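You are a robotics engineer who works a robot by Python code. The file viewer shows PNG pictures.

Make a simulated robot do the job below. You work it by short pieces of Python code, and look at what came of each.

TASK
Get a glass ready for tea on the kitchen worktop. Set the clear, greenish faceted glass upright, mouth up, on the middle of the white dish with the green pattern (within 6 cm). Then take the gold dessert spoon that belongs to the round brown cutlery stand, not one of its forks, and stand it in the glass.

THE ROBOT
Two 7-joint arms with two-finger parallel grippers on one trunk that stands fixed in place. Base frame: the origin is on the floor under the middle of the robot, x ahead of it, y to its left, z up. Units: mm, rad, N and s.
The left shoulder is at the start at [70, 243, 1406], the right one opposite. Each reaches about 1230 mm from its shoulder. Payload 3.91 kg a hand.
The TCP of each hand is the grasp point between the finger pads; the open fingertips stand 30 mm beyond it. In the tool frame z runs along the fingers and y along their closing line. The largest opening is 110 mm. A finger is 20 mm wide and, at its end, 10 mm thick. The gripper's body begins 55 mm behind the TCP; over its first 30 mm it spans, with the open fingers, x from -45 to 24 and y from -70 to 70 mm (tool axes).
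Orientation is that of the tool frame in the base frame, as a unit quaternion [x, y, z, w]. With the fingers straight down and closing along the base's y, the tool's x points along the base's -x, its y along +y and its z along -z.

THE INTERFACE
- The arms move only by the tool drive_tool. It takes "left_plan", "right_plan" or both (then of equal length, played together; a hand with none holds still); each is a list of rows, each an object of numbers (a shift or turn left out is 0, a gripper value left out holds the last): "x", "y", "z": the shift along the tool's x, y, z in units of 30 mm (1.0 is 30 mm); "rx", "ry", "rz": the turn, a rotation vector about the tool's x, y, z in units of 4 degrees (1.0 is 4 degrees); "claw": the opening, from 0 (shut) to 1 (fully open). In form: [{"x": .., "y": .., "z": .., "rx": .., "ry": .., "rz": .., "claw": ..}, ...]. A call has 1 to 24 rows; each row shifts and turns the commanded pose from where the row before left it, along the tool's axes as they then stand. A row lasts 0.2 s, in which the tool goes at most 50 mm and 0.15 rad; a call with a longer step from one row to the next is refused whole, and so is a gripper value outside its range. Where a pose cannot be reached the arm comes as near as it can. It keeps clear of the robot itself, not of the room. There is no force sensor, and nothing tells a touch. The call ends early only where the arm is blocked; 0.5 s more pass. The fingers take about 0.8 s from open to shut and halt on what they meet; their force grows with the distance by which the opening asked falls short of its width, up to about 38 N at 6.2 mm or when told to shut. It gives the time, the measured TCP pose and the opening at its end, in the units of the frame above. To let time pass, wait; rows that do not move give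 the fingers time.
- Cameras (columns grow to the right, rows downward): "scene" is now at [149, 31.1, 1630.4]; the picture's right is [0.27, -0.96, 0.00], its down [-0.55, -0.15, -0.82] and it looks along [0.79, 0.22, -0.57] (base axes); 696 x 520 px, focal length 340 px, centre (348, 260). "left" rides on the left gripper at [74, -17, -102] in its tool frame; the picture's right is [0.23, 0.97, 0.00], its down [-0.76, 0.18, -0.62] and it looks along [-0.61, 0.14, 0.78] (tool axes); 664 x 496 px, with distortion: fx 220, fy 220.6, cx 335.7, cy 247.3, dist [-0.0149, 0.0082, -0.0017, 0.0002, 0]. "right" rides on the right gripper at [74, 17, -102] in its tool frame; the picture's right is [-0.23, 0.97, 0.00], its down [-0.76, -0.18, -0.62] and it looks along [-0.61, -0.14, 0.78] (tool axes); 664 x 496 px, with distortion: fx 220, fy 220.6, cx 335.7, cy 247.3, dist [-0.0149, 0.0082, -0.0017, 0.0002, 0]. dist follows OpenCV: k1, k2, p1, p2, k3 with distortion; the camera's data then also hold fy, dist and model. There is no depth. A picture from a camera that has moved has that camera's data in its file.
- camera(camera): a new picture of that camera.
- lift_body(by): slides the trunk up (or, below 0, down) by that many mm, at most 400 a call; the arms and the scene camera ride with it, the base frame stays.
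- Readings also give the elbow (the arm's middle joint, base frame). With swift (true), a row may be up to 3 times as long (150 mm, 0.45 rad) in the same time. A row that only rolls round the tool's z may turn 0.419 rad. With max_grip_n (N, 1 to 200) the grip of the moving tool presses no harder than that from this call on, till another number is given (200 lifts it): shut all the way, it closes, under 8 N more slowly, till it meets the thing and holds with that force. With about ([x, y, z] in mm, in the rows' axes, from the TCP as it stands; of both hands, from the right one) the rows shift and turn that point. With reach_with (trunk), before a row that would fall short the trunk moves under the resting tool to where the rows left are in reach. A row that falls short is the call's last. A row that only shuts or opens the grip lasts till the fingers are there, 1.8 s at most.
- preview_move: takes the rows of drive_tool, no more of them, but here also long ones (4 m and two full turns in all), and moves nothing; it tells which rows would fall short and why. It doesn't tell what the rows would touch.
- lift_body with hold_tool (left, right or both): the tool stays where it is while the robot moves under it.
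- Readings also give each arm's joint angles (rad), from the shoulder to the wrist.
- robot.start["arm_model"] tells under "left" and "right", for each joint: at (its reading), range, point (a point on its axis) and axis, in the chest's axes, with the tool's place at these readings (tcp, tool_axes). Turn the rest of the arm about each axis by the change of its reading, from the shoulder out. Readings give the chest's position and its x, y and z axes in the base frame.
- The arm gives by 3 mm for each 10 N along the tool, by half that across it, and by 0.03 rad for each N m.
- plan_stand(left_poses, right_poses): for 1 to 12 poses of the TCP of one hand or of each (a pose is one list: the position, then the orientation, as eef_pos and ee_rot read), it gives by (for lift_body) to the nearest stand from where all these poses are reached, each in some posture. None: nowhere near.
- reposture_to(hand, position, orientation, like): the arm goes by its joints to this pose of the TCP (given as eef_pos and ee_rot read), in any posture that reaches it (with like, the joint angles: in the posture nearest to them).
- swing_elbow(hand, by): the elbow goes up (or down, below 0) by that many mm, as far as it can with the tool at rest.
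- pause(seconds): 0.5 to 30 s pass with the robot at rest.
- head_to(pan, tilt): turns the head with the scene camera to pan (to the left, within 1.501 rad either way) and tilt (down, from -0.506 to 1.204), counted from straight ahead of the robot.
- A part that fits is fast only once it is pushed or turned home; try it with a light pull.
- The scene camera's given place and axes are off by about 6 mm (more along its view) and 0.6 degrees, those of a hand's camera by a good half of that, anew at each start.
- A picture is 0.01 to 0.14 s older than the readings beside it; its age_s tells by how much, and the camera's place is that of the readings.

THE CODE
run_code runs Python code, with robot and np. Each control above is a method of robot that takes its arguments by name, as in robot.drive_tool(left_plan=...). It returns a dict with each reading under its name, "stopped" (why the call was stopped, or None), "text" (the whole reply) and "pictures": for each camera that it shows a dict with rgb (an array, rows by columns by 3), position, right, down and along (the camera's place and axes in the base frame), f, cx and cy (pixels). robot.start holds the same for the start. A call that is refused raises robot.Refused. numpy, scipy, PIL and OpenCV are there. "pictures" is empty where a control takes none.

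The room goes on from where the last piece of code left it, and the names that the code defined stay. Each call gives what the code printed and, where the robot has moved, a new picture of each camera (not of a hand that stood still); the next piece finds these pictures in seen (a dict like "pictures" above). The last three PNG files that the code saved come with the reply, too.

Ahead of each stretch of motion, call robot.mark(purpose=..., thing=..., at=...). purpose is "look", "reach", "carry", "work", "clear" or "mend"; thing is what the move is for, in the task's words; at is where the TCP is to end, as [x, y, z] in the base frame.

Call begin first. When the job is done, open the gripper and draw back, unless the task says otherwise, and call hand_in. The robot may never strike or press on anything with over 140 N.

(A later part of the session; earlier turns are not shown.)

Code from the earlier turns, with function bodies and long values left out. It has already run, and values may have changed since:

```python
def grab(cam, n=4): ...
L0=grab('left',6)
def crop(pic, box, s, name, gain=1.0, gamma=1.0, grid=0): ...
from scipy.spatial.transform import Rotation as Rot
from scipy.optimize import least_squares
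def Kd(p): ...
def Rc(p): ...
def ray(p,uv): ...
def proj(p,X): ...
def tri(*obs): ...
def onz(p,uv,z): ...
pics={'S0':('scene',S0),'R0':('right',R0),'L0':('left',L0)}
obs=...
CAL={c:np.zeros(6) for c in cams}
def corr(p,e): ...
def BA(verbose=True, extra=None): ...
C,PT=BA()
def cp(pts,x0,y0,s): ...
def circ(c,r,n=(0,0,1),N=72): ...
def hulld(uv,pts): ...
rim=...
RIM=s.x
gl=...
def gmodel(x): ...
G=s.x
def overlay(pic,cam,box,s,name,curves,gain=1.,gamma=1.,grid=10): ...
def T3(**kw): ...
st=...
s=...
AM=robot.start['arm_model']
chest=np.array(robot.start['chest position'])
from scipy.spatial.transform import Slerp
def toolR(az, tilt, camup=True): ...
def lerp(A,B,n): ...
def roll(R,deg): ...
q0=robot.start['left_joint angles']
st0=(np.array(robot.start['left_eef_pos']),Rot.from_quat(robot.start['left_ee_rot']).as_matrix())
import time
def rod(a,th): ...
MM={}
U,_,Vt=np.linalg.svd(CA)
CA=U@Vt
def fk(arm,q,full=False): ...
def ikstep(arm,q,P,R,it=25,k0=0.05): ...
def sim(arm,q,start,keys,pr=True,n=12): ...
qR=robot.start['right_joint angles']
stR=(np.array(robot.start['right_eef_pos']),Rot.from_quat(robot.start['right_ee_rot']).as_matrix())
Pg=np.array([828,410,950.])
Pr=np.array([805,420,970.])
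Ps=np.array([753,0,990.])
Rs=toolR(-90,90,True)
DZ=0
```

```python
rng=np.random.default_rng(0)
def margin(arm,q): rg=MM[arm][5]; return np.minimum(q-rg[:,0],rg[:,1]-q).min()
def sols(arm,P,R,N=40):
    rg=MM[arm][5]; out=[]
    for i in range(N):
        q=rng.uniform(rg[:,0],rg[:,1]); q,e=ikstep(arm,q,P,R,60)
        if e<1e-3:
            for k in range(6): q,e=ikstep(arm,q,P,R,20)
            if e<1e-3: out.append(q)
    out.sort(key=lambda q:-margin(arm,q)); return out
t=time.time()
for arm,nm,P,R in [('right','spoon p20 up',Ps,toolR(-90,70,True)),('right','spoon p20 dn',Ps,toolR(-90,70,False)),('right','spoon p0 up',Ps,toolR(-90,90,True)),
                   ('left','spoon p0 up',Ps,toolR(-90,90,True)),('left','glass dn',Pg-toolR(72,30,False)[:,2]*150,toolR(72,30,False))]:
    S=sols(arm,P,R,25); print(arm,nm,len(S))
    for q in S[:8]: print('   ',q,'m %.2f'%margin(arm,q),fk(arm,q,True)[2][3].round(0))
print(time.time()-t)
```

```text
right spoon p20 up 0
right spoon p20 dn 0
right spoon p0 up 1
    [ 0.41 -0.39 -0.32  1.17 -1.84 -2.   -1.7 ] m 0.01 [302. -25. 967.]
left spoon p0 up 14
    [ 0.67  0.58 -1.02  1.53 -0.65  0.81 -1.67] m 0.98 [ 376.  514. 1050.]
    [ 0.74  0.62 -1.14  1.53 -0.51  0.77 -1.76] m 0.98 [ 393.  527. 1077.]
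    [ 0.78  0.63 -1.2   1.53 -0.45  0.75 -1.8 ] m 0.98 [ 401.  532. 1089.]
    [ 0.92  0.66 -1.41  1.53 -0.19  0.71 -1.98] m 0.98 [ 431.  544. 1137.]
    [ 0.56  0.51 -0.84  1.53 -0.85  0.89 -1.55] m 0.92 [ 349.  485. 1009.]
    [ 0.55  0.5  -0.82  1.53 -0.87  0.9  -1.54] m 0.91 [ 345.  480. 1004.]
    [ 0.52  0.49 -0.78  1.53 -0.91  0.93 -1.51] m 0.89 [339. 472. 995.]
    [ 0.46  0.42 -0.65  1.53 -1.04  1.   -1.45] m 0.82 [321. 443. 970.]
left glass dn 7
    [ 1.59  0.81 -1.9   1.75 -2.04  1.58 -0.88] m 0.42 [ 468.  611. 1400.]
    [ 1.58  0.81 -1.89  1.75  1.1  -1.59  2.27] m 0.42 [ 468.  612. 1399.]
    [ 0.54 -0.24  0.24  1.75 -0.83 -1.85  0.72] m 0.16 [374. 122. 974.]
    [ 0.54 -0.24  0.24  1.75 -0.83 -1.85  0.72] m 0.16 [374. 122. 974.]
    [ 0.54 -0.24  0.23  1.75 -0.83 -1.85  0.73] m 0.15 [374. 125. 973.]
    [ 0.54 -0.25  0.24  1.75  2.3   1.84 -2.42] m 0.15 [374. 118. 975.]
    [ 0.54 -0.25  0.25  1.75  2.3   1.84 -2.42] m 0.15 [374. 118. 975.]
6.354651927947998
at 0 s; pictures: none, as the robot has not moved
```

```python
DZ=0
for camup,th,az2,qg in [(False,30,0,[1.58,0.81,-1.89,1.75,1.1,-1.59,2.27]),(False,30,-30,[1.58,0.81,-1.89,1.75,1.1,-1.59,2.27]),(True,35,0,[1.58,0.81,-1.89,1.75,1.1,-1.59,-.87]),(True,45,-40,[1.58,0.81,-1.89,1.75,1.1,-1.59,-.87])]:
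    print('LEFT',camup,th,az2)
    Rg=toolR(72,th,camup); Rr=toolR(az2,90-th,not camup); pre=(Pg-Rg[:,2]*130,Rg)
    q,e=ikstep('left',qg,*pre,60); print('   pre',q,e)
    print('   joint path tcp',[fk('left',np.array(q0)*(1-t)+q*t)[0].round(0).tolist() for t in (.2,.4,.6,.8)])
    q=sim('left',q,pre,[('grasp',(Pg,Rg)),('lift',(Pg+[0,0,70],Rg)),('turn',(Pr+[0,0,40],Rr)),('set',(Pr,Rr)),('back',(Pr-Rr[:,2]*100+[0,0,30],Rr)),
      ('prespoon',(Ps+[0,120,30],Rs)),('spoon',(Ps,Rs)),('up',(Ps+[0,0,70],Rs))],n=20)
for camup,th,az2 in [(False,30,45)]:
    Rg=toolR(72,th,camup)
S=sols('left',Ps+[0,130,30],Rs,40)
for q in S[:40]:
    path=np.array([fk('left',np.array(q0)*(1-t)+q*t)[0] for t in np.linspace(0,1,6)])
    print(q,'m %.2f'%margin('left',q),'dq %.2f'%np.abs(q-q0).max(), path[1:5].round(0).tolist())
```

```text
LEFT False 30 0
   pre [ 1.55  0.82 -1.88  1.73  1.08 -1.57  2.25] 2.7440741036000664e-05
   joint path tcp [[479.0, 615.0, 1248.0], [548.0, 587.0, 1147.0], [633.0, 515.0, 1074.0], [721.0, 428.0, 1044.0]]
   grasp     [ 1.25  0.84 -1.66  1.57  0.88 -1.5   2.12] err 0.000 elbow [ 437.  622. 1281.]
   lift      [ 1.31  0.88 -1.62  1.64  0.92 -1.59  2.1 ] err 0.000 elbow [ 431.  636. 1309.]
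   turn      [ 0.31 -0.19  0.52  1.89  0.24 -1.17  2.53] err 0.000 elbow [263. 158. 907.]
   set       [ 0.28 -0.19  0.53  1.85  0.27 -1.1   2.5 ] err 0.000 elbow [247. 157. 901.]
   back      [ 0.21 -0.2   0.53  2.11  0.27 -1.3   2.56] err 0.000 elbow [216. 151. 892.]
   prespoon  [ 0.31  0.2  -0.09  1.57  1.77 -1.48  1.86] err 0.000 elbow [266. 349. 912.]
   spoon     [ 0.35  0.23 -0.36  1.53  1.82 -1.22  1.79] err 0.000 elbow [284. 350. 920.]
   up        [ 0.4   0.28 -0.4   1.63  1.84 -1.17  1.92] err 0.000 elbow [305. 376. 936.]
LEFT False 30 -30
   pre [ 1.55  0.82 -1.88  1.73  1.08 -1.57  2.25] 2.7440741036000664e-05
   joint path tcp [[479.0, 615.0, 1248.0], [548.0, 587.0, 1147.0], [633.0, 515.0, 1074.0], [721.0, 428.0, 1044.0]]
   grasp     [ 1.25  0.84 -1.66  1.57  0.88 -1.5   2.12] err 0.000 elbow [ 437.  622. 1281.]
   lift      [ 1.31  0.88 -1.62  1.64  0.92 -1.59  2.1 ] err 0.000 elbow [ 431.  636. 1309.]
   turn      [ 0.19  0.76 -0.17  1.78  1.11 -0.78  2.79] err 0.000 elbow [ 181.  610. 1024.]
   set       [ 0.25  0.09  0.41  1.73  0.8  -1.32  2.27] err 0.000 elbow [234. 307. 894.]
   back      [ 0.2   0.14  0.5   1.93  0.87 -1.49  2.36] err 0.000 elbow [211. 335. 891.]
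   prespoon  [ 0.31  0.24 -0.13  1.57  1.81 -1.44  1.85] err 0.000 elbow [267. 366. 916.]
   spoon     [ 0.35  0.23 -0.37  1.53  1.83 -1.22  1.79] err 0.000 elbow [285. 352. 921.]
   up        [ 0.4   0.28 -0.4   1.63  1.84 -1.17  1.92] err 0.000 elbow [305. 376. 936.]
LEFT True 35 0
   pre [ 1.56  0.79 -1.92  1.74  1.02 -1.62 -0.84] 5.26045412314784e-06
   joint path tcp [[478.0, 614.0, 1242.0], [547.0, 582.0, 1137.0], [631.0, 507.0, 1063.0], [718.0, 418.0, 1034.0]]
   grasp     [ 1.32  0.82 -1.78  1.58  0.85 -1.51 -0.95] err 0.000 elbow [ 451.  614. 1301.]
   lift      [ 1.39  0.86 -1.75  1.65  0.9  -1.59 -0.99] err 0.000 elbow [ 444.  628. 1332.]
   turn      [ 0.74  1.13 -1.1   1.89  0.29 -0.78  1.17] err 0.000 elbow [ 260.  716. 1223.]
   set       [ 0.66  1.09 -1.07  1.84  0.23 -0.75  1.18] err 0.000 elbow [ 256.  707. 1197.]
   back      [ 0.62  1.26 -1.    2.11  0.28 -0.86  1.21] err 0.000 elbow [ 201.  748. 1260.]
   prespoon  [ 0.45  0.58 -0.58  1.57  2.23 -1.09  1.68] err 0.000 elbow [ 299.  520. 1001.]
   spoon     [ 0.37  0.28 -0.43  1.53  1.89 -1.17  1.78] err 0.000 elbow [292. 376. 930.]
   up        [ 0.4   0.29 -0.41  1.63  1.86 -1.16  1.91] err 0.000 elbow [307. 381. 939.]
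LEFT True 45 -40
   pre [ 1.56  0.71 -2.    1.74  0.93 -1.71 -0.75] 7.99766949477276e-06
   joint path tcp [[476.0, 614.0, 1231.0], [543.0, 576.0, 1117.0], [625.0, 494.0, 1039.0], [711.0, 402.0, 1011.0]]
   grasp     [ 1.35  0.78 -1.86  1.58  0.74 -1.6  -0.88] err 0.000 elbow [ 467.  598. 1305.]
   lift      [ 1.43  0.82 -1.85  1.65  0.79 -1.66 -0.92] err 0.000 elbow [ 461.  613. 1341.]
   turn      [ 0.94  1.17 -1.27  1.73  1.49 -0.56 -0.27] err 0.000 elbow [ 272.  728. 1274.]
   set       [ 0.83  1.14 -1.19  1.69  1.47 -0.55 -0.31] err 0.000 elbow [ 271.  719. 1244.]
   back      [ 0.81  1.32 -1.07  1.85  1.56 -0.62 -0.32] err 0.000 elbow [ 203.  758. 1305.]
   prespoon  [ 0.47  0.61 -0.63  1.57  2.28 -1.06  1.65] err 0.000 elbow [ 305.  533. 1013.]
   spoon     [ 0.37  0.28 -0.44  1.53  1.9  -1.16  1.77] err 0.000 elbow [293. 378. 931.]
   up        [ 0.4   0.29 -0.42  1.63  1.86 -1.16  1.91] err 0.000 elbow [307. 382. 939.]
[ 0.56  0.7  -0.8   1.57 -0.7   0.99 -1.59] m 0.94 dq 2.67 [[616.0, 619.0, 1295.0], [751.0, 583.0, 1265.0], [816.0, 471.0, 1221.0], [811.0, 306.0, 1138.0]]
[ 0.75  0.8  -1.12  1.57 -0.4   0.89 -1.8 ] m 0.94 dq 2.37 [[598.0, 628.0, 1282.0], [729.0, 601.0, 1232.0], [808.0, 489.0, 1181.0], [815.0, 314.0, 1112.0]]
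[ 0.8   0.81 -1.2   1.57 -0.33  0.88 -1.84] m 0.94 dq 2.30 [[594.0, 630.0, 1279.0], [725.0, 604.0, 1225.0], [805.0, 491.0, 1173.0], [815.0, 314.0, 1107.0]]
[ 0.97  0.84 -1.45  1.57 -0.11  0.85 -2.01] m 0.94 dq 2.35 [[583.0, 632.0, 1268.0], [711.0, 607.0, 1202.0], [798.0, 493.0, 1145.0], [815.0, 312.0, 1089.0]]
[ 1.09  0.85 -1.62  1.57  0.05  0.85 -2.12] m 0.88 dq 2.46 [[576.0, 632.0, 1261.0], [703.0, 605.0, 1186.0], [793.0, 487.0, 1127.0], [813.0, 305.0, 1078.0]]
[ 0.42  0.56 -0.52  1.57 -0.95  1.13 -1.44] m 0.87 dq 2.92 [[635.0, 606.0, 1308.0], [769.0, 558.0, 1298.0], [818.0, 447.0, 1260.0], [804.0, 295.0, 1162.0]]
[ 0.37  0.46 -0.39  1.57 -1.07  1.23 -1.38] m 0.78 dq 3.04 [[645.0, 598.0, 1315.0], [777.0, 543.0, 1317.0], [816.0, 435.0, 1282.0], [799.0, 289.0, 1176.0]]
[ 1.2   0.84 -1.78  1.57  0.19  0.86 -2.22] m 0.78 dq 2.56 [[571.0, 630.0, 1253.0], [697.0, 599.0, 1171.0], [789.0, 478.0, 1111.0], [811.0, 296.0, 1068.0]]
[ 0.35  0.41 -0.32  1.57  2.01 -1.28  1.79] m 0.73 dq 1.71 [[531.0, 544.0, 1276.0], [613.0, 480.0, 1202.0], [679.0, 389.0, 1130.0], [726.0, 273.0, 1066.0]]
[ 0.32  0.33 -0.22  1.57 -1.23  1.36 -1.32] m 0.64 dq 3.20 [[659.0, 586.0, 1327.0], [785.0, 523.0, 1347.0], [810.0, 421.0, 1315.0], [792.0, 284.0, 1194.0]]
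[ 0.32  0.32 -0.21  1.57 -1.24  1.37 -1.31] m 0.64 dq 3.21 [[659.0, 585.0, 1327.0], [785.0, 522.0, 1348.0], [810.0, 420.0, 1316.0], [791.0, 284.0, 1194.0]]
[ 0.31  0.28 -0.16  1.57 -1.28  1.41 -1.3 ] m 0.59 dq 3.25 [[663.0, 582.0, 1331.0], [787.0, 517.0, 1357.0], [808.0, 417.0, 1326.0], [789.0, 284.0, 1199.0]]
[ 0.31  0.25 -0.13  1.57  1.82 -1.45  1.85] m 0.56 dq 1.88 [[538.0, 539.0, 1280.0], [623.0, 472.0, 1210.0], [688.0, 384.0, 1140.0], [733.0, 271.0, 1073.0]]
[ 0.31  0.24 -0.11  1.57 -1.33  1.46 -1.29] m 0.54 dq 3.30 [[667.0, 577.0, 1336.0], [788.0, 511.0, 1368.0], [804.0, 414.0, 1337.0], [787.0, 283.0, 1205.0]]
[ 0.31  0.21 -0.08  1.57  1.78 -1.49  1.86] m 0.51 dq 1.92 [[540.0, 538.0, 1281.0], [625.0, 471.0, 1213.0], [691.0, 383.0, 1144.0], [735.0, 271.0, 1076.0]]
[ 1.5   0.73 -2.25  1.57 -2.53 -0.95  0.62] m 0.31 dq 4.50 [[538.0, 735.0, 1237.0], [675.0, 747.0, 1172.0], [809.0, 584.0, 1161.0], [836.0, 311.0, 1135.0]]
[ 1.5   0.73 -2.25  1.57 -2.53 -0.95  0.62] m 0.31 dq 4.50 [[538.0, 735.0, 1237.0], [675.0, 747.0, 1172.0], [809.0, 584.0, 1161.0], [836.0, 311.0, 1135.0]]
[ 1.5   0.73 -2.25  1.57 -2.53 -0.96  0.62] m 0.31 dq 4.50 [[538.0, 735.0, 1237.0], [675.0, 747.0, 1172.0], [809.0, 584.0, 1161.0], [836.0, 311.0, 1135.0]]
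[ 1.5   0.73 -2.25  1.57 -2.53 -0.96  0.62] m 0.31 dq 4.50 [[538.0, 735.0, 1237.0], [675.0, 747.0, 1172.0], [809.0, 584.0, 1161.0], [836.0, 311.0, 1135.0]]
[ 1.5   0.73 -2.25  1.57 -2.53 -0.96  0.62] m 0.31 dq 4.50 [[538.0, 735.0, 1237.0], [675.0, 747.0, 1172.0], [809.0, 584.0, 1161.0], [836.0, 311.0, 1135.0]]
at 0 s; pictures: none, as the robot has not moved
```

```python
for camup,th,az2 in [(False,40,-50),(False,40,-70),(False,40,-90),(False,45,-108)]:
    print('LEFT',camup,th,az2)
    Rg=toolR(72,th,camup); Rr=toolR(az2,90-th,not camup); pre=(Pg-Rg[:,2]*130,Rg)
    q,e=ikstep('left',[1.4,0.81,-1.8,1.75,1.0,-1.59,2.27],*pre,60); print('   pre',q,e)
    print('   joint path tcp',[fk('left',np.array(q0)*(1-t)+q*t)[0].round(0).tolist() for t in (.2,.4,.6,.8)])
    mid=lerp((Pg+[0,0,50],Rg),(Pr+[0,0,40],Rr),2)[0]
    q=sim('left',q,pre,[('grasp',(Pg,Rg)),('lift',(Pg+[0,0,50],Rg)),('mid',mid),('turn',(Pr+[0,0,40],Rr)),('set',(Pr,Rr)),('back',(Pr-Rr[:,2]*100+[0,0,30],Rr)),
      ('prespoon',(Ps+[0,120,80],toolR(-90,75))),('spoon',(Ps,Rs)),('up',(Ps+[0,0,70],Rs))],n=10)
```

```text
LEFT False 40 -50
   pre [ 1.47  0.77 -1.84  1.75  0.91 -1.72  2.31] 1.2757624143503458e-05
   joint path tcp [[477.0, 617.0, 1242.0], [544.0, 589.0, 1135.0], [628.0, 516.0, 1059.0], [716.0, 423.0, 1028.0]]
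   grasp     [ 1.3   0.81 -1.77  1.58  0.77 -1.58  2.21] err 0.000 elbow [ 454.  608. 1291.]
   lift      [ 1.31  0.84 -1.69  1.63  0.77 -1.65  2.16] err 0.000 elbow [ 445.  621. 1301.]
   mid       [ 1.07  1.01 -1.29  1.66  1.2  -1.23  2.4 ] err 0.000 elbow [ 352.  683. 1264.]
   turn      [ 0.72  1.13 -0.97  1.67  1.75 -0.65  2.43] err 0.000 elbow [ 257.  718. 1225.]
   set       [ 0.71  1.11 -1.02  1.62  1.79 -0.6   2.37] err 0.000 elbow [ 261.  713. 1215.]
   back      [ 0.73  1.3  -0.99  1.76  1.92 -0.64  2.34] err 0.000 elbow [ 202.  756. 1291.]
   prespoon  [ 0.65  0.74 -0.81  1.7   2.13 -0.96  1.89] err 0.000 elbow [ 343.  589. 1090.]
   spoon     [ 0.43  0.38 -0.59  1.53  2.04 -1.05  1.72] err 0.000 elbow [313. 426. 957.]
   up        [ 0.43  0.35 -0.49  1.63  1.93 -1.09  1.89] err 0.000 elbow [316. 410. 953.]
LEFT False 40 -70
   pre [ 1.47  0.77 -1.84  1.75  0.91 -1.72  2.31] 1.2757624143503458e-05
   joint path tcp [[477.0, 617.0, 1242.0], [544.0, 589.0, 1135.0], [628.0, 516.0, 1059.0], [716.0, 423.0, 1028.0]]
   grasp     [ 1.3   0.81 -1.77  1.58  0.77 -1.58  2.21] err 0.000 elbow [ 454.  608. 1291.]
   lift      [ 1.31  0.84 -1.69  1.63  0.77 -1.65  2.16] err 0.000 elbow [ 445.  621. 1301.]
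   mid       [ 1.13  1.   -1.36  1.61  1.32 -1.26  2.19] err 0.000 elbow [ 364.  680. 1277.]
   turn      [ 0.81  1.08 -1.03  1.53  2.05 -0.92  1.95] err 0.000 elbow [ 287.  706. 1226.]
   set       [ 0.68  1.03 -0.9   1.49  1.98 -0.95  1.93] err 0.000 elbow [ 282.  690. 1184.]
   back      [ 0.63  1.14 -0.72  1.55  2.02 -1.08  1.96] err 0.000 elbow [ 239.  724. 1222.]
   prespoon  [ 0.57  0.68 -0.67  1.7   2.02 -1.05  1.94] err 0.000 elbow [ 330.  563. 1054.]
   spoon     [ 0.41  0.35 -0.54  1.53  1.99 -1.08  1.74] err 0.000 elbow [306. 411. 948.]
   up        [ 0.42  0.33 -0.47  1.63  1.91 -1.11  1.9 ] err 0.000 elbow [313. 402. 949.]
LEFT False 40 -90
   pre [ 1.47  0.77 -1.84  1.75  0.91 -1.72  2.31] 1.2757624143503458e-05
   joint path tcp [[477.0, 617.0, 1242.0], [544.0, 589.0, 1135.0], [628.0, 516.0, 1059.0], [716.0, 423.0, 1028.0]]
   grasp     [ 1.3   0.81 -1.77  1.58  0.77 -1.58  2.21] err 0.000 elbow [ 454.  608. 1291.]
   lift      [ 1.31  0.84 -1.69  1.63  0.77 -1.65  2.16] err 0.000 elbow [ 445.  621. 1301.]
   mid       [ 1.18  0.98 -1.41  1.57  1.41 -1.31  1.98] err 0.000 elbow [ 377.  673. 1285.]
   turn      [ 0.89  1.01 -1.08  1.39  2.14 -1.23  1.65] err 0.000 elbow [ 327.  683. 1222.]
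   set       [ 0.76  0.94 -0.9   1.34  2.03 -1.28  1.64] err 0.000 elbow [ 321.  664. 1175.]
   back      [ 0.78  1.01 -0.77  1.33  2.04 -1.44  1.67] err 0.000 elbow [ 307.  687. 1205.]
   prespoon  [ 0.57  0.67 -0.67  1.7   2.01 -1.05  1.95] err 0.000 elbow [ 330.  562. 1054.]
   spoon     [ 0.41  0.35 -0.54  1.53  1.99 -1.08  1.74] err 0.000 elbow [306. 410. 948.]
   up        [ 0.42  0.33 -0.47  1.63  1.91 -1.11  1.9 ] err 0.000 elbow [313. 402. 949.]
LEFT False 45 -108
   pre [ 1.48  0.74 -1.89  1.74  0.86 -1.77  2.35] 3.6523988921536066e-05
   joint path tcp [[476.0, 617.0, 1236.0], [542.0, 587.0, 1125.0], [625.0, 511.0, 1046.0], [713.0, 416.0, 1017.0]]
   grasp     [ 1.31  0.79 -1.8   1.58  0.71 -1.62  2.24] err 0.000 elbow [ 461.  601. 1292.]
   lift      [ 1.32  0.82 -1.73  1.63  0.72 -1.69  2.19] err 0.000 elbow [ 452.  614. 1304.]
   mid       [ 1.23  0.96 -1.48  1.55  1.38 -1.38  1.86] err 0.000 elbow [ 394.  663. 1296.]
   turn      [ 1.03  0.96 -1.22  1.3   2.1  -1.45  1.44] err 0.000 elbow [ 370.  664. 1243.]
   set       [ 0.94  0.92 -1.14  1.25  2.04 -1.46  1.41] err 0.000 elbow [ 368.  651. 1210.]
   back      [ 1.06  0.96 -1.12  1.19  2.07 -1.61  1.41] err 0.000 elbow [ 373.  666. 1256.]
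   prespoon  [ 0.65  0.75 -0.82  1.7   2.13 -0.96  1.89] err 0.000 elbow [ 343.  590. 1092.]
   spoon     [ 0.43  0.38 -0.59  1.53  2.04 -1.04  1.72] err 0.000 elbow [313. 426. 958.]
   up        [ 0.43  0.35 -0.49  1.63  1.93 -1.09  1.89] err 0.000 elbow [316. 410. 953.]
at 0 s; pictures: none, as the robot has not moved
```

```python
def quat(R): return Rot.from_matrix(R).as_quat().round(5).tolist()
def pose(r,h='left'): return np.array(r[h+'_eef_pos']),Rot.from_quat(r[h+'_ee_rot']).as_matrix()
def show(r): print({k:v for k,v in r.items() if k not in('pictures','text') and not k.startswith('right')})
gd=gmodel(G)[1]; Rg=toolR(72,38,False); Pg=G[:3]+7.5*gd-15*Rg[:,2]
pre=(Pg-Rg[:,2]*150,Rg)
qpre,e=ikstep('left',[1.45,0.78,-1.83,1.75,0.93,-1.7,2.3],*pre,60)
print(Pg,pre[0],qpre,e,[fk('left',np.array(q0)*(1-t)+qpre*t)[0].round(0).tolist() for t in (.2,.4,.6,.8,.9)])
robot.mark(purpose='reach',thing='the clear, greenish faceted glass',at=Pg.round(0).tolist())
r=robot.reposture_to(hand='left',position=pre[0].round(1).tolist(),orientation=quat(Rg),like=qpre.round(3).tolist())
show(r); print(r['text'])
```

```text
[824.72 398.5  950.93] [ 796.18  310.67 1069.13] [ 1.5   0.76 -1.83  1.77  0.97 -1.73  2.32] 3.779535052365869e-05 [[477.0, 612.0, 1244.0], [544.0, 580.0, 1142.0], [628.0, 502.0, 1071.0], [714.0, 406.0, 1045.0], [756.0, 357.0, 1051.0]]
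{'stopped': None, 'clock': 6.5, 'left_eef_pos': [795.4, 311.4, 1069.6], 'left_ee_rot': [-0.556, 0.765, 0.194, 0.261], 'left_width': 110.1, 'left_joint angles': [1.449, 0.782, -1.754, 1.803, 0.929, -1.789, 2.314], 'left_elbow': [475.5, 598.6, 1350.2], 'trunk travel left (down, up)': [-851.0, 89.0], 'chest position': [13.0, 3.2, 1407.7], 'chest axes': [[1.0, 0.0, -0.0093], [0.0, 1.0, -0.002], [0.0093, 0.002, 1.0]], 'head pan, tilt': [0.269, 0.597]}
clock: 6.5
left_eef_pos: [795.4, 311.4, 1069.6]
left_ee_rot: [-0.556, 0.765, 0.194, 0.261]
left_width: 110.1
left_joint angles: [1.449, 0.782, -1.754, 1.803, 0.929, -1.789, 2.314]
left_elbow: [475.5, 598.6, 1350.2]
right_eef_pos: [543.1, 32.7, 1365.3]
right_ee_rot: [-0.001, 1.0, -0.001, 0.0]
right_width: 110.2
right_joint angles: [2.524, 0.298, -2.222, 2.166, 2.302, -0.963, 1.318]
right_elbow: [393.2, -372.4, 1822.8]
trunk travel left (down, up): [-851.0, 89.0]
chest position: [13.0, 3.2, 1407.7]
chest axes: [[1.0, 0.0, -0.0093], [0.0, 1.0, -0.002], [0.0093, 0.002, 1.0]]
head pan, tilt: [0.269, 0.597]
at 7 s; pictures: scene, left
```

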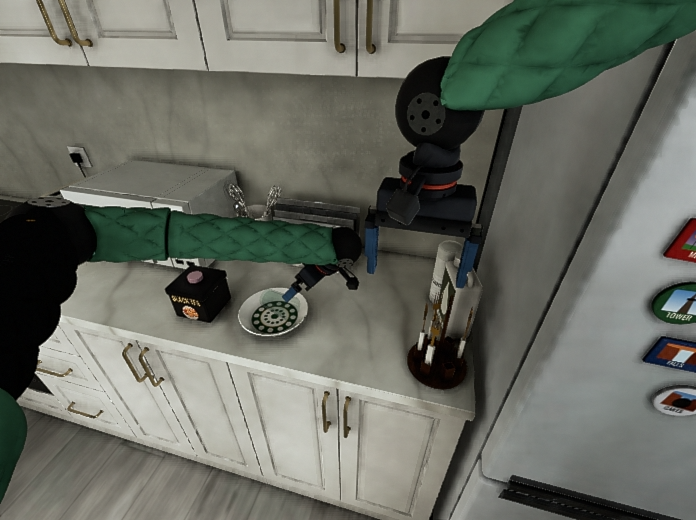

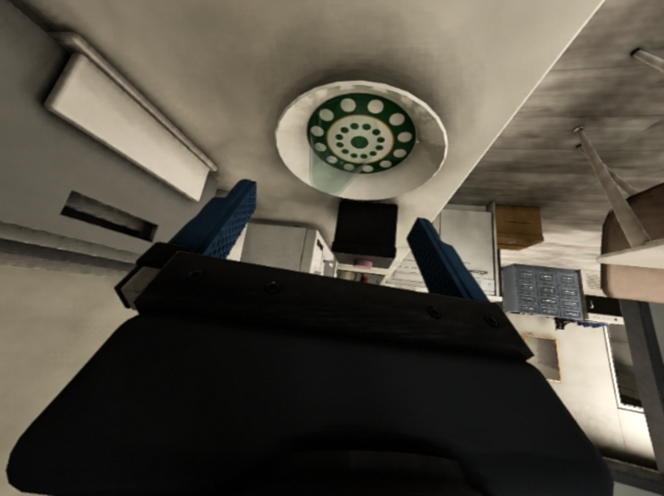

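```python
S1=grab('scene',4); L1=grab('left',6)
cL1=corr(L1,CAL['left'])
overlay(L1,cL1,(265,70,455,210),6,'a.png',[gmodel(G)[0],circ(RIM[:3],RIM[3])],1.3,1.0)
crop(L1,(295,105,385,205),10,'b.png',1.5,1.0,10)
crop(S1,(230,220,390,345),7,'c.png',1.5,0.8,10)
```

```text
at 7 s; pictures: a.png, b.png, c.png
```

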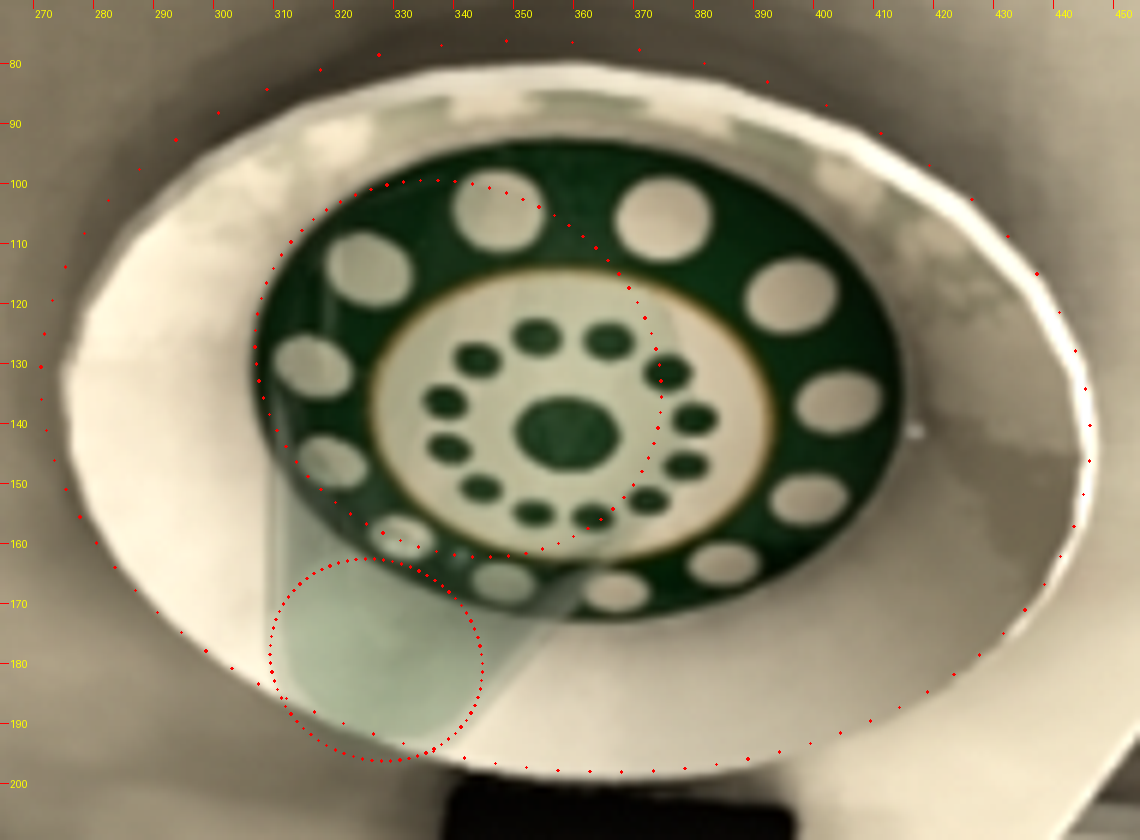

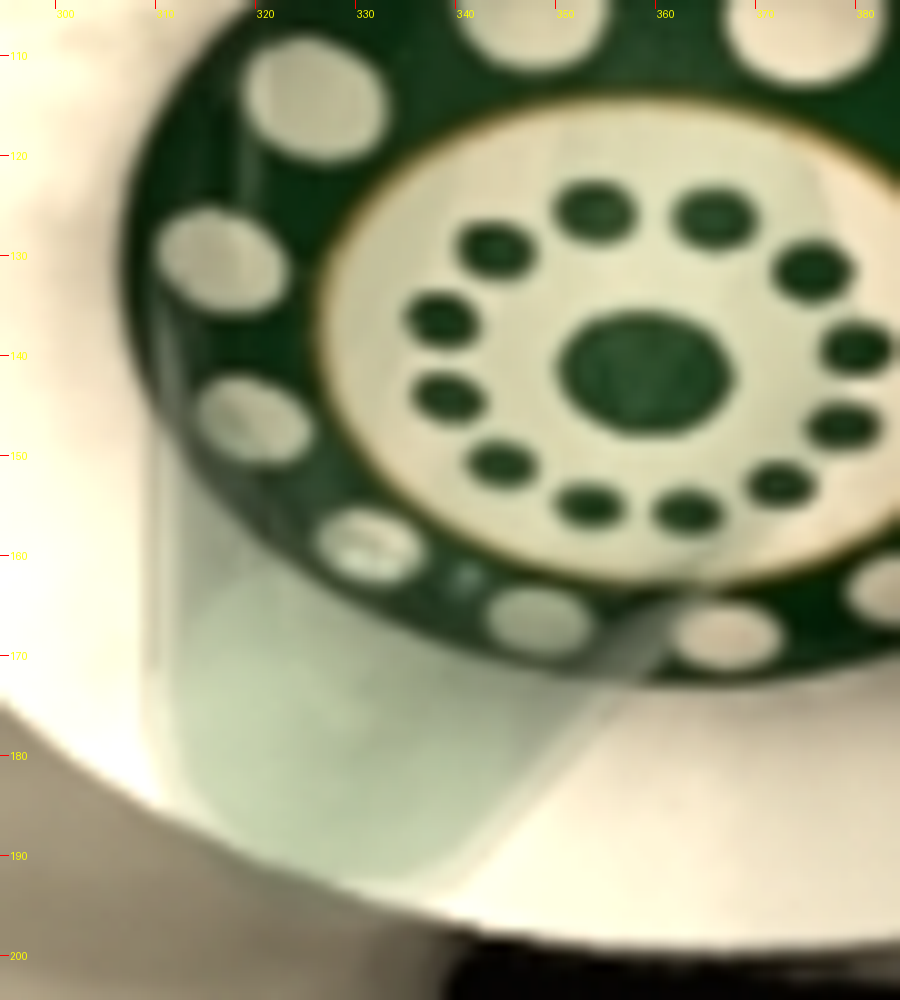

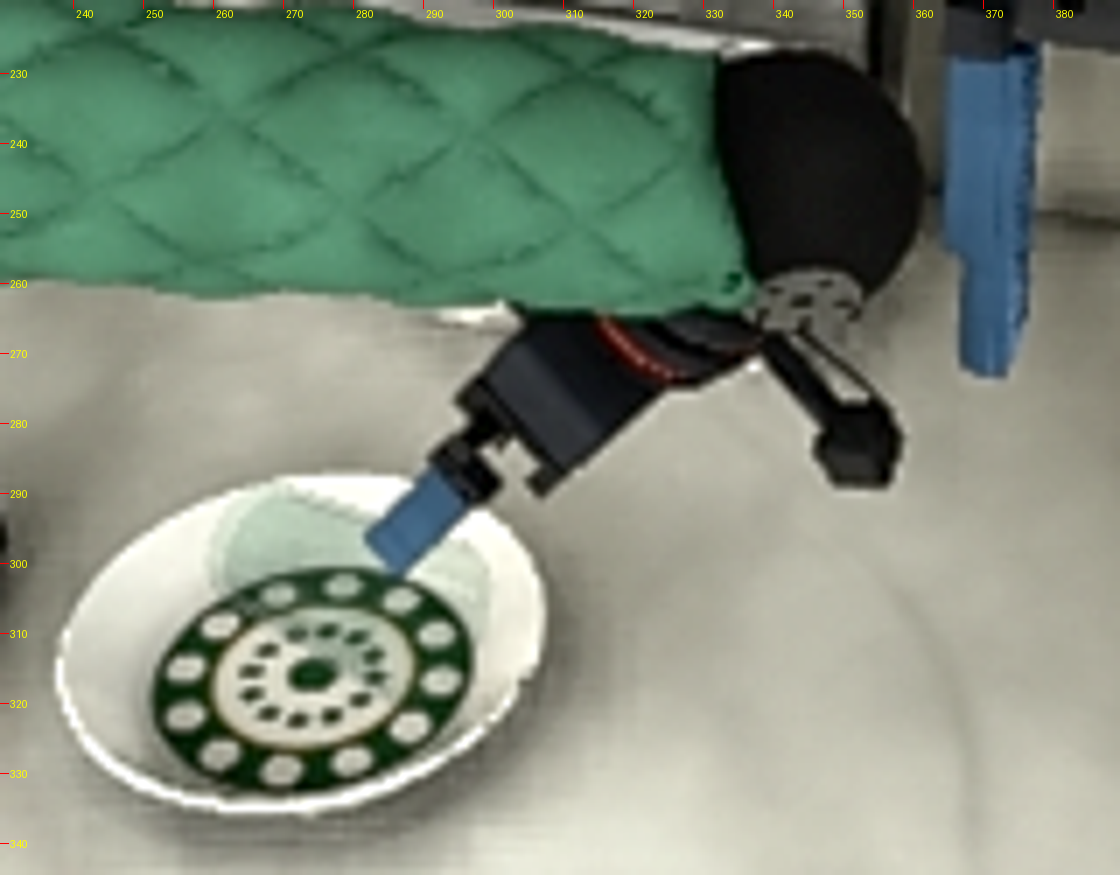

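```python
pics['L1']=('left',L1); C['L1']=cL1
dots={'L1':cp([(500,211),(664,219),(791,295),(838,402),(808,498),(724,564),(617,592),(504,582),(403,536),(333,461),(313,367),(369,269)],265,70,6),
'S0':cp([(465,353),(577,342),(676,364),(735,423),(745,500),(692,579),(593,635),(471,651),(365,627),(305,559),(305,480),(365,403)],232,275,12),
'R0':cp([(436,291),(553,274),(636,312),(662,394),(624,495),(540,581),(434,642),(329,658),(251,625),(220,554),(242,460),(321,363)],455,140,10),
'L0':cp([(462,299),(568,325),(657,393),(698,474),(686,552),(628,606),(537,624),(438,599),(351,543)],210,195,11)}
ref=np.array([onz(C['L1'],uv,906) for uv in dots['L1']])
for i in range(12): obs['d%d'%i]={}
for k,v in dots.items():
    for uv in v:
        X=onz(C[k],uv,906); i=np.argmin(np.linalg.norm(ref-X,axis=1)); obs['d%d'%i][k]=tuple(uv)
obs['dish']['L1']=tuple(cp([(567,434)],265,70,6)[0])
def extra(C,PT):
    r=[]
    for a in ('H2t','H3t','H4t'): r.append((PT[a][2]-PT['H1t'][2])/1.)
    for a in ('H2b','H3b','H4b'): r.append((PT[a][2]-PT['H1b'][2])/1.)
    for a in '1234': r+=list((PT['H%st'%a][:2]-PT['H%sb'%a][:2])/1.)
    for i in range(12): r.append((PT['d%d'%i][2]-PT['dish'][2])/1.)
    return r
C,PT=BA(extra=extra)
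rim['L1']=cp([(62,390),(90,310),(200,157),(430,72),(570,60),(730,85),(970,195),(1080,345),(1098,450),(1060,580),(760,770),(600,780),(200,655),(100,530)],265,70,6)
s=least_squares(lambda x:np.concatenate([hulld(proj(C[k],circ(x[:3],x[3])),v) for k,v in rim.items()]),[804,420,940,95]); print('rim',s.x,s.fun.round(1)); RIM=s.x
gl['L1']=np.r_[cp([(143,450),(140,600),(143,740),(165,810),(450,895),(530,800),(620,690),(730,560),(800,140),(830,220)],295,105,10)]
s=least_squares(lambda x:np.concatenate([hulld(proj(C[k],gmodel(x)[0]),v)*(2 if k=='L1' else 1) for k,v in gl.items()]),G,loss='soft_l1',f_scale=.7); print('glass',s.x,np.degrees(s.x[3:5]),s.fun.round(1)); G=s.x
overlay(L1,C['L1'],(295,85,395,205),9,'a.png',[gmodel(G)[0]],1.3,0.8)
P,R=pose(r)
tips=[P+R@[sx*10,sy*yy,30] for sy in(1,-1) for sx in(-1,1) for yy in (55,65)]
overlay(L1,C['L1'],(190,160,470,300),4,'b.png',[np.array(tips)],1.6,0.7)
overlay(L0,C['L0'],(190,160,470,300),4,'c.png',[np.array([st0[0]+st0[1]@[sx*10,sy*yy,30] for sy in(1,-1) for sx in(-1,1) for yy in (55,65)])],1.3,0.8)
```

```text
scene [3.02 6.87 8.11] [-0.54  0.46  0.14]
right [-0.07 -1.75 -0.26] [-0.03  0.17  0.14]
left [-0.01  2.89 -2.94] [ 0.23  0.   -0.36]
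H1t [665.5  159.94 801.65] {'S0': [0.4, 0.2], 'R0': [0.4, 0.8], 'L0': [0.1, -0.5]}
H1b [665.69 159.57 652.47] {'S0': [-0.3, -0.3], 'R0': [-0.2, -0.2], 'L0': [0.1, -0.1]}
H2t [665.74 220.23 801.66] {'S0': [-0.2, 0.1], 'R0': [0.0, 1.2], 'L0': [-0.1, -0.6]}
H2b [665.85 220.01 652.45] {'S0': [-0.1, -0.3], 'R0': [-0.1, -0.1], 'L0': [0.1, -0.2]}
H3t [666.08 796.87 801.67] {'S0': [0.0, -0.1], 'L0': [-0.2, -0.0]}
H3b [666.27 796.55 652.34] {'S0': [0.1, -0.1], 'R0': [-0.0, -0.4], 'L0': [0.3, 0.3]}
H4t [666.07 856.59 801.52] {'S0': [-0.2, -0.0], 'L0': [-0.2, 0.1]}
H4b [666.03 856.65 652.61] {'R0': [-0.1, -0.0], 'L0': [0.1, 0.1]}
logo [729.02 648.88 932.99] {'S0': [-0.3, -0.0], 'R0': [-0.1, -0.0], 'L0': [-0.1, 0.1]}
dish [802.43 421.28 907.12] {'S0': [0.1, -0.0], 'R0': [-0.1, -0.0], 'L0': [0.0, -0.2], 'L1': [-0.0, 0.1]}
sp_h [ 753.56   -0.04 1013.53] {'S0': [0.1, -0.3], 'R0': [-0.2, -0.9], 'L0': [0.0, 0.4]}
sp_tip [ 757.58    2.45 1099.14] {'S0': [-0.2, 0.3], 'R0': [-0.3, -0.6], 'L0': [-0.1, 1.2]}
d0 [812.53 368.18 907.26] {'L1': [-0.0, -0.1], 'S0': [-0.2, 0.1], 'R0': [0.0, 0.1]}
d1 [784.58 369.66 907.3 ] {'L1': [-0.1, -0.1], 'S0': [0.0, 0.0], 'R0': [0.1, -0.2]}
d2 [761.49 385.12 907.24] {'L1': [-0.0, -0.0], 'S0': [0.0, 0.0], 'R0': [0.0, -0.1]}
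d3 [749.1 410.6 907. ] {'L1': [0.0, 0.0], 'S0': [0.1, 0.1], 'R0': [0.1, 0.1], 'L0': [-0.0, 0.0]}
d4 [750.74 438.33 907.02] {'L1': [0.1, -0.0], 'S0': [0.2, -0.2], 'R0': [0.0, -0.1], 'L0': [0.1, 0.1]}
d5 [766.56 462.03 907.04] {'L1': [0.0, 0.0], 'S0': [0.2, 0.0], 'R0': [0.2, 0.1], 'L0': [0.0, -0.0]}
d6 [791.34 474.6  907.08] {'L1': [0.1, -0.0], 'S0': [0.3, -0.0], 'R0': [0.1, -0.0], 'L0': [0.1, 0.1]}
d7 [819.42 472.66 907.14] {'L1': [-0.0, 0.0], 'S0': [0.2, 0.2], 'R0': [0.1, -0.0], 'L0': [0.0, 0.1]}
d8 [842.71 457.04 906.9 ] {'L1': [0.0, 0.1], 'S0': [0.0, 0.3], 'R0': [0.1, 0.3], 'L0': [-0.1, -0.1]}
d9 [855.02 431.76 907.02] {'L1': [-0.1, 0.1], 'S0': [-0.1, 0.0], 'R0': [-0.1, 0.1], 'L0': [-0.1, -0.3]}
d10 [853.49 403.94 907.23] {'L1': [-0.0, -0.1], 'S0': [-0.1, 0.1], 'R0': [0.1, 0.1], 'L0': [-0.0, 0.1]}
d11 [837.74 380.43 907.14] {'L1': [0.0, 0.0], 'S0': [0.1, 0.0], 'R0': [0.0, 0.2], 'L0': [0.1, -0.2]}
rim [801.5  421.63 933.77  99.73] [-0.2 -0.3  0.5  0.3  1.1  0.3  0.3 -0.1  0.7  0.5  0.6  0.2 -0.1 -0.9  0.5  0.7  0.5  0.2  0.   0.3 -0.3  0.1  0.   0.   0.3  0.6  0.5  0.3 -0.1 -0.  -0.3
  0.1  0.2  0.3  0.8 -0.2 -2.2  0.1 -0.2  0.4 -0.1  0.8 -0.3 -0.9 -0.7  0.7  0.2  1.4 -0.2]
glass [827.87 414.67 938.07  -0.34   0.08 105.41  27.54  35.06] [-19.36   4.42] [-0.2 -0.3 -0.2 -0.2  0.1 -0.1 -0.7 -0.5 -0.7 -0.7 -1.  -0.3 -0.5 -0.8  0.4 -0.1  0.4 -0.5 -0.1 -1.  -0.  -0.2 -0.9 -0.2 -0.1 -0.7 -0.1  0.5  0.3  0.7  0.
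 -0.2  0.6 -0.4 -0.3  0.4  0.7 -0.2]
at 7 s; pictures: a.png, b.png, c.png
```

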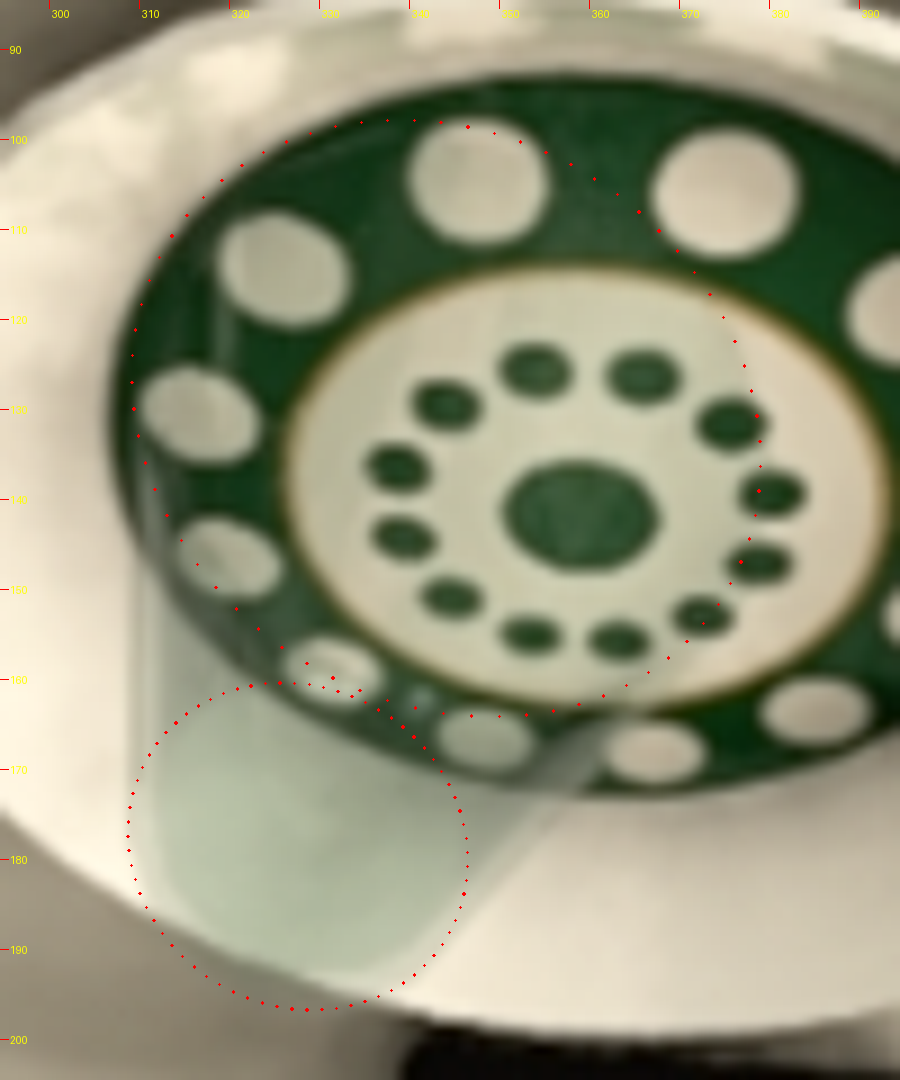

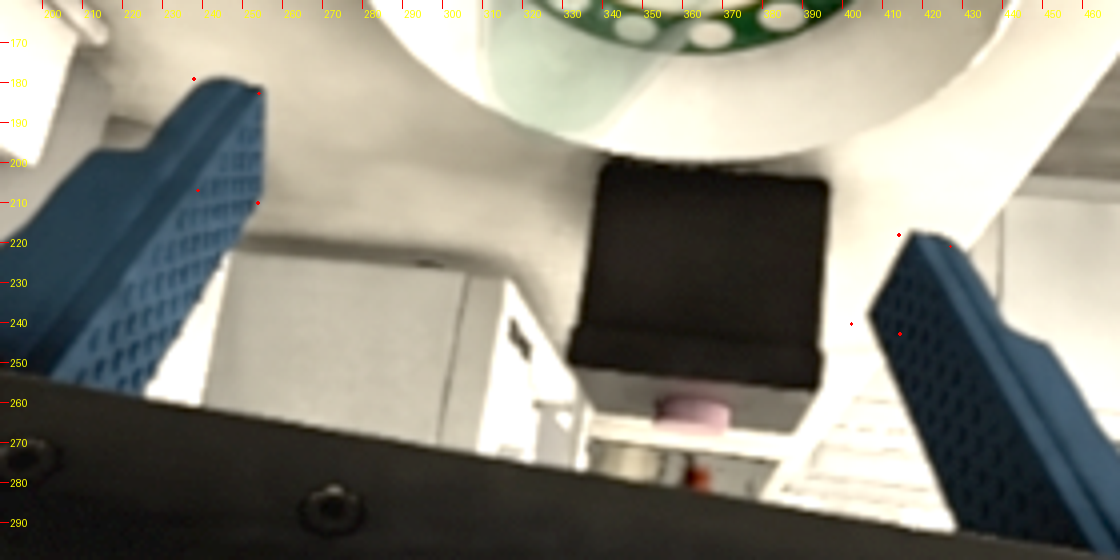

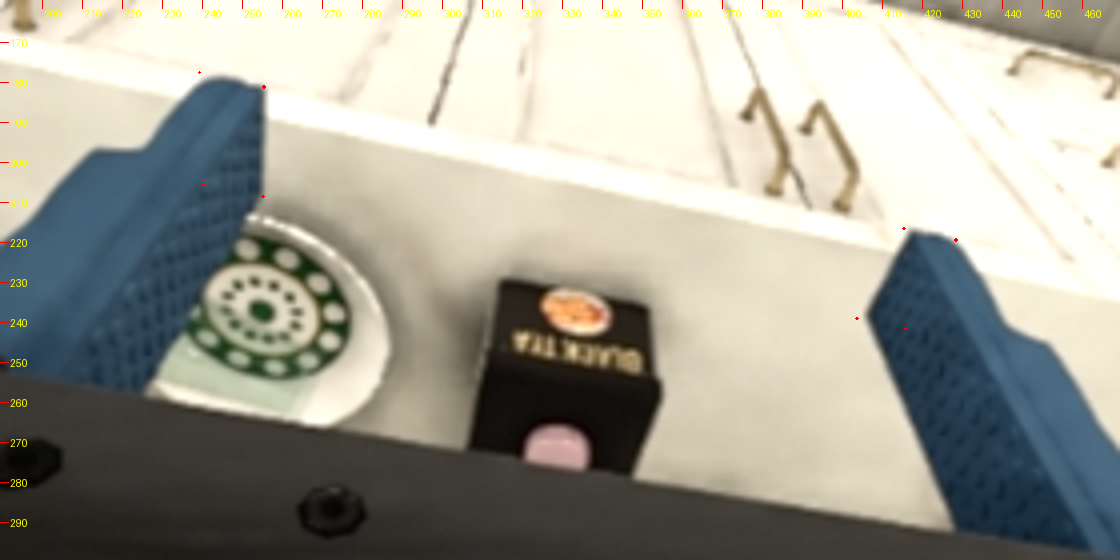

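```python
def rows_from(cur,poses,claws=None):
    rows=[]; P,R=cur
    for i,(P2,R2) in enumerate(poses):
        d=R.T@(np.array(P2)-P)/30; w=np.degrees(Rot.from_matrix(R.T@R2).as_rotvec())/4
        row=dict(zip(['x','y','z','rx','ry','rz'],[round(float(a),4) for a in np.r_[d,w]]))
        if claws is not None and claws[i] is not None: row['claw']=round(float(claws[i]),3)
        rows.append(row); P,R=np.array(P2),R2
    return rows
def ease(n,a=0.7):
    t=np.linspace(0,1,n+1)[1:]; return (1-a)*t+a*(3*t**2-2*t**3)
def seg(A,B,ts):
    sl=Slerp([0,1],Rot.from_matrix([A[1],B[1]])); return [(np.array(A[0])*(1-t)+np.array(B[0])*t,sl(min(t,1)).as_matrix()) for t in ts]
def steps(rows): return max(30*np.linalg.norm([w.get(k,0) for k in 'xyz']) for w in rows), max(np.radians(4)*np.linalg.norm([w.get(k,0) for k in ('rx','ry','rz')]) for w in rows)
def err(r,T):
    P,R=pose(r); print('pos err',P-T[0],'rot err deg',np.degrees(Rot.from_matrix(R@T[1].T).as_rotvec()))
gd=gmodel(G)[1]; Rg=toolR(90+np.degrees(G[3]),38,False); Pg=G[:3]+7.5*gd-15*Rg[:,2]
cur=pose(r); print(Pg)
ts=ease(8); path=seg(cur,(Pg,Rg),ts)
rows=rows_from(cur,path,[.95,.88,.82,.77,.77,.77,.77,.77]); print(steps(rows))
pv=robot.preview_move(left_plan=rows); print(pv['text'])
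r=robot.drive_tool(left_plan=rows); show(r); err(r,(Pg,Rg))
```

```text
[822.33 398.9  950.47]
(np.float64(24.943929141175815), np.float64(0.004503663780810949))
every row is in reach
{'stopped': None, 'clock': 8.6, 'left_eef_pos': [825.3, 398.1, 949.3], 'left_ee_rot': [-0.548, 0.771, 0.187, 0.265], 'left_width': 85.1, 'left_joint angles': [1.344, 0.82, -1.817, 1.635, 0.812, -1.553, 2.231], 'left_elbow': [454.4, 611.1, 1308.6], "left joints allow a turn about the tool's z of": [5.411, -0.873], 'trunk travel left (down, up)': [-851.0, 89.0], 'chest position': [13.5, 3.5, 1404.9], 'chest axes': [[1.0, 0.0, -0.0093], [0.0, 1.0, -0.0025], [0.0093, 0.0025, 1.0]], 'head pan, tilt': [0.269, 0.597]}
pos err [ 2.97 -0.8  -1.17] rot err deg [-0.18 -0.06  0.12]
at 9 s; pictures: scene, left
```

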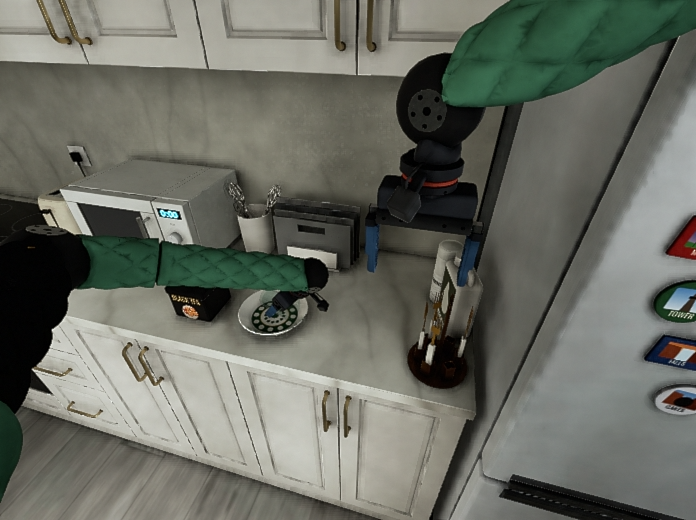

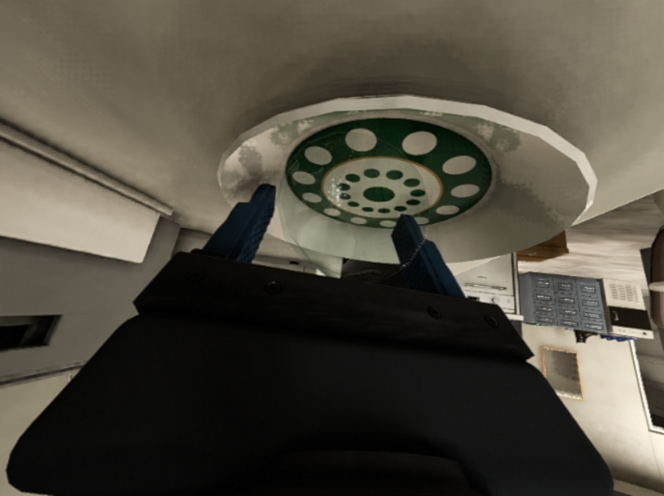

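```python
L2=grab('left',6); cL2=corr(L2,CAL['left'])
overlay(L2,cL2,(230,100,470,300),5,'a.png',[gmodel(G)[0],[PT['d%d'%i] for i in range(12)]],1.5,0.7)
crop(L2,(230,100,470,300),5,'b.png',1.6,0.6,10)
```

```text
at 9 s; pictures: a.png, b.png
```

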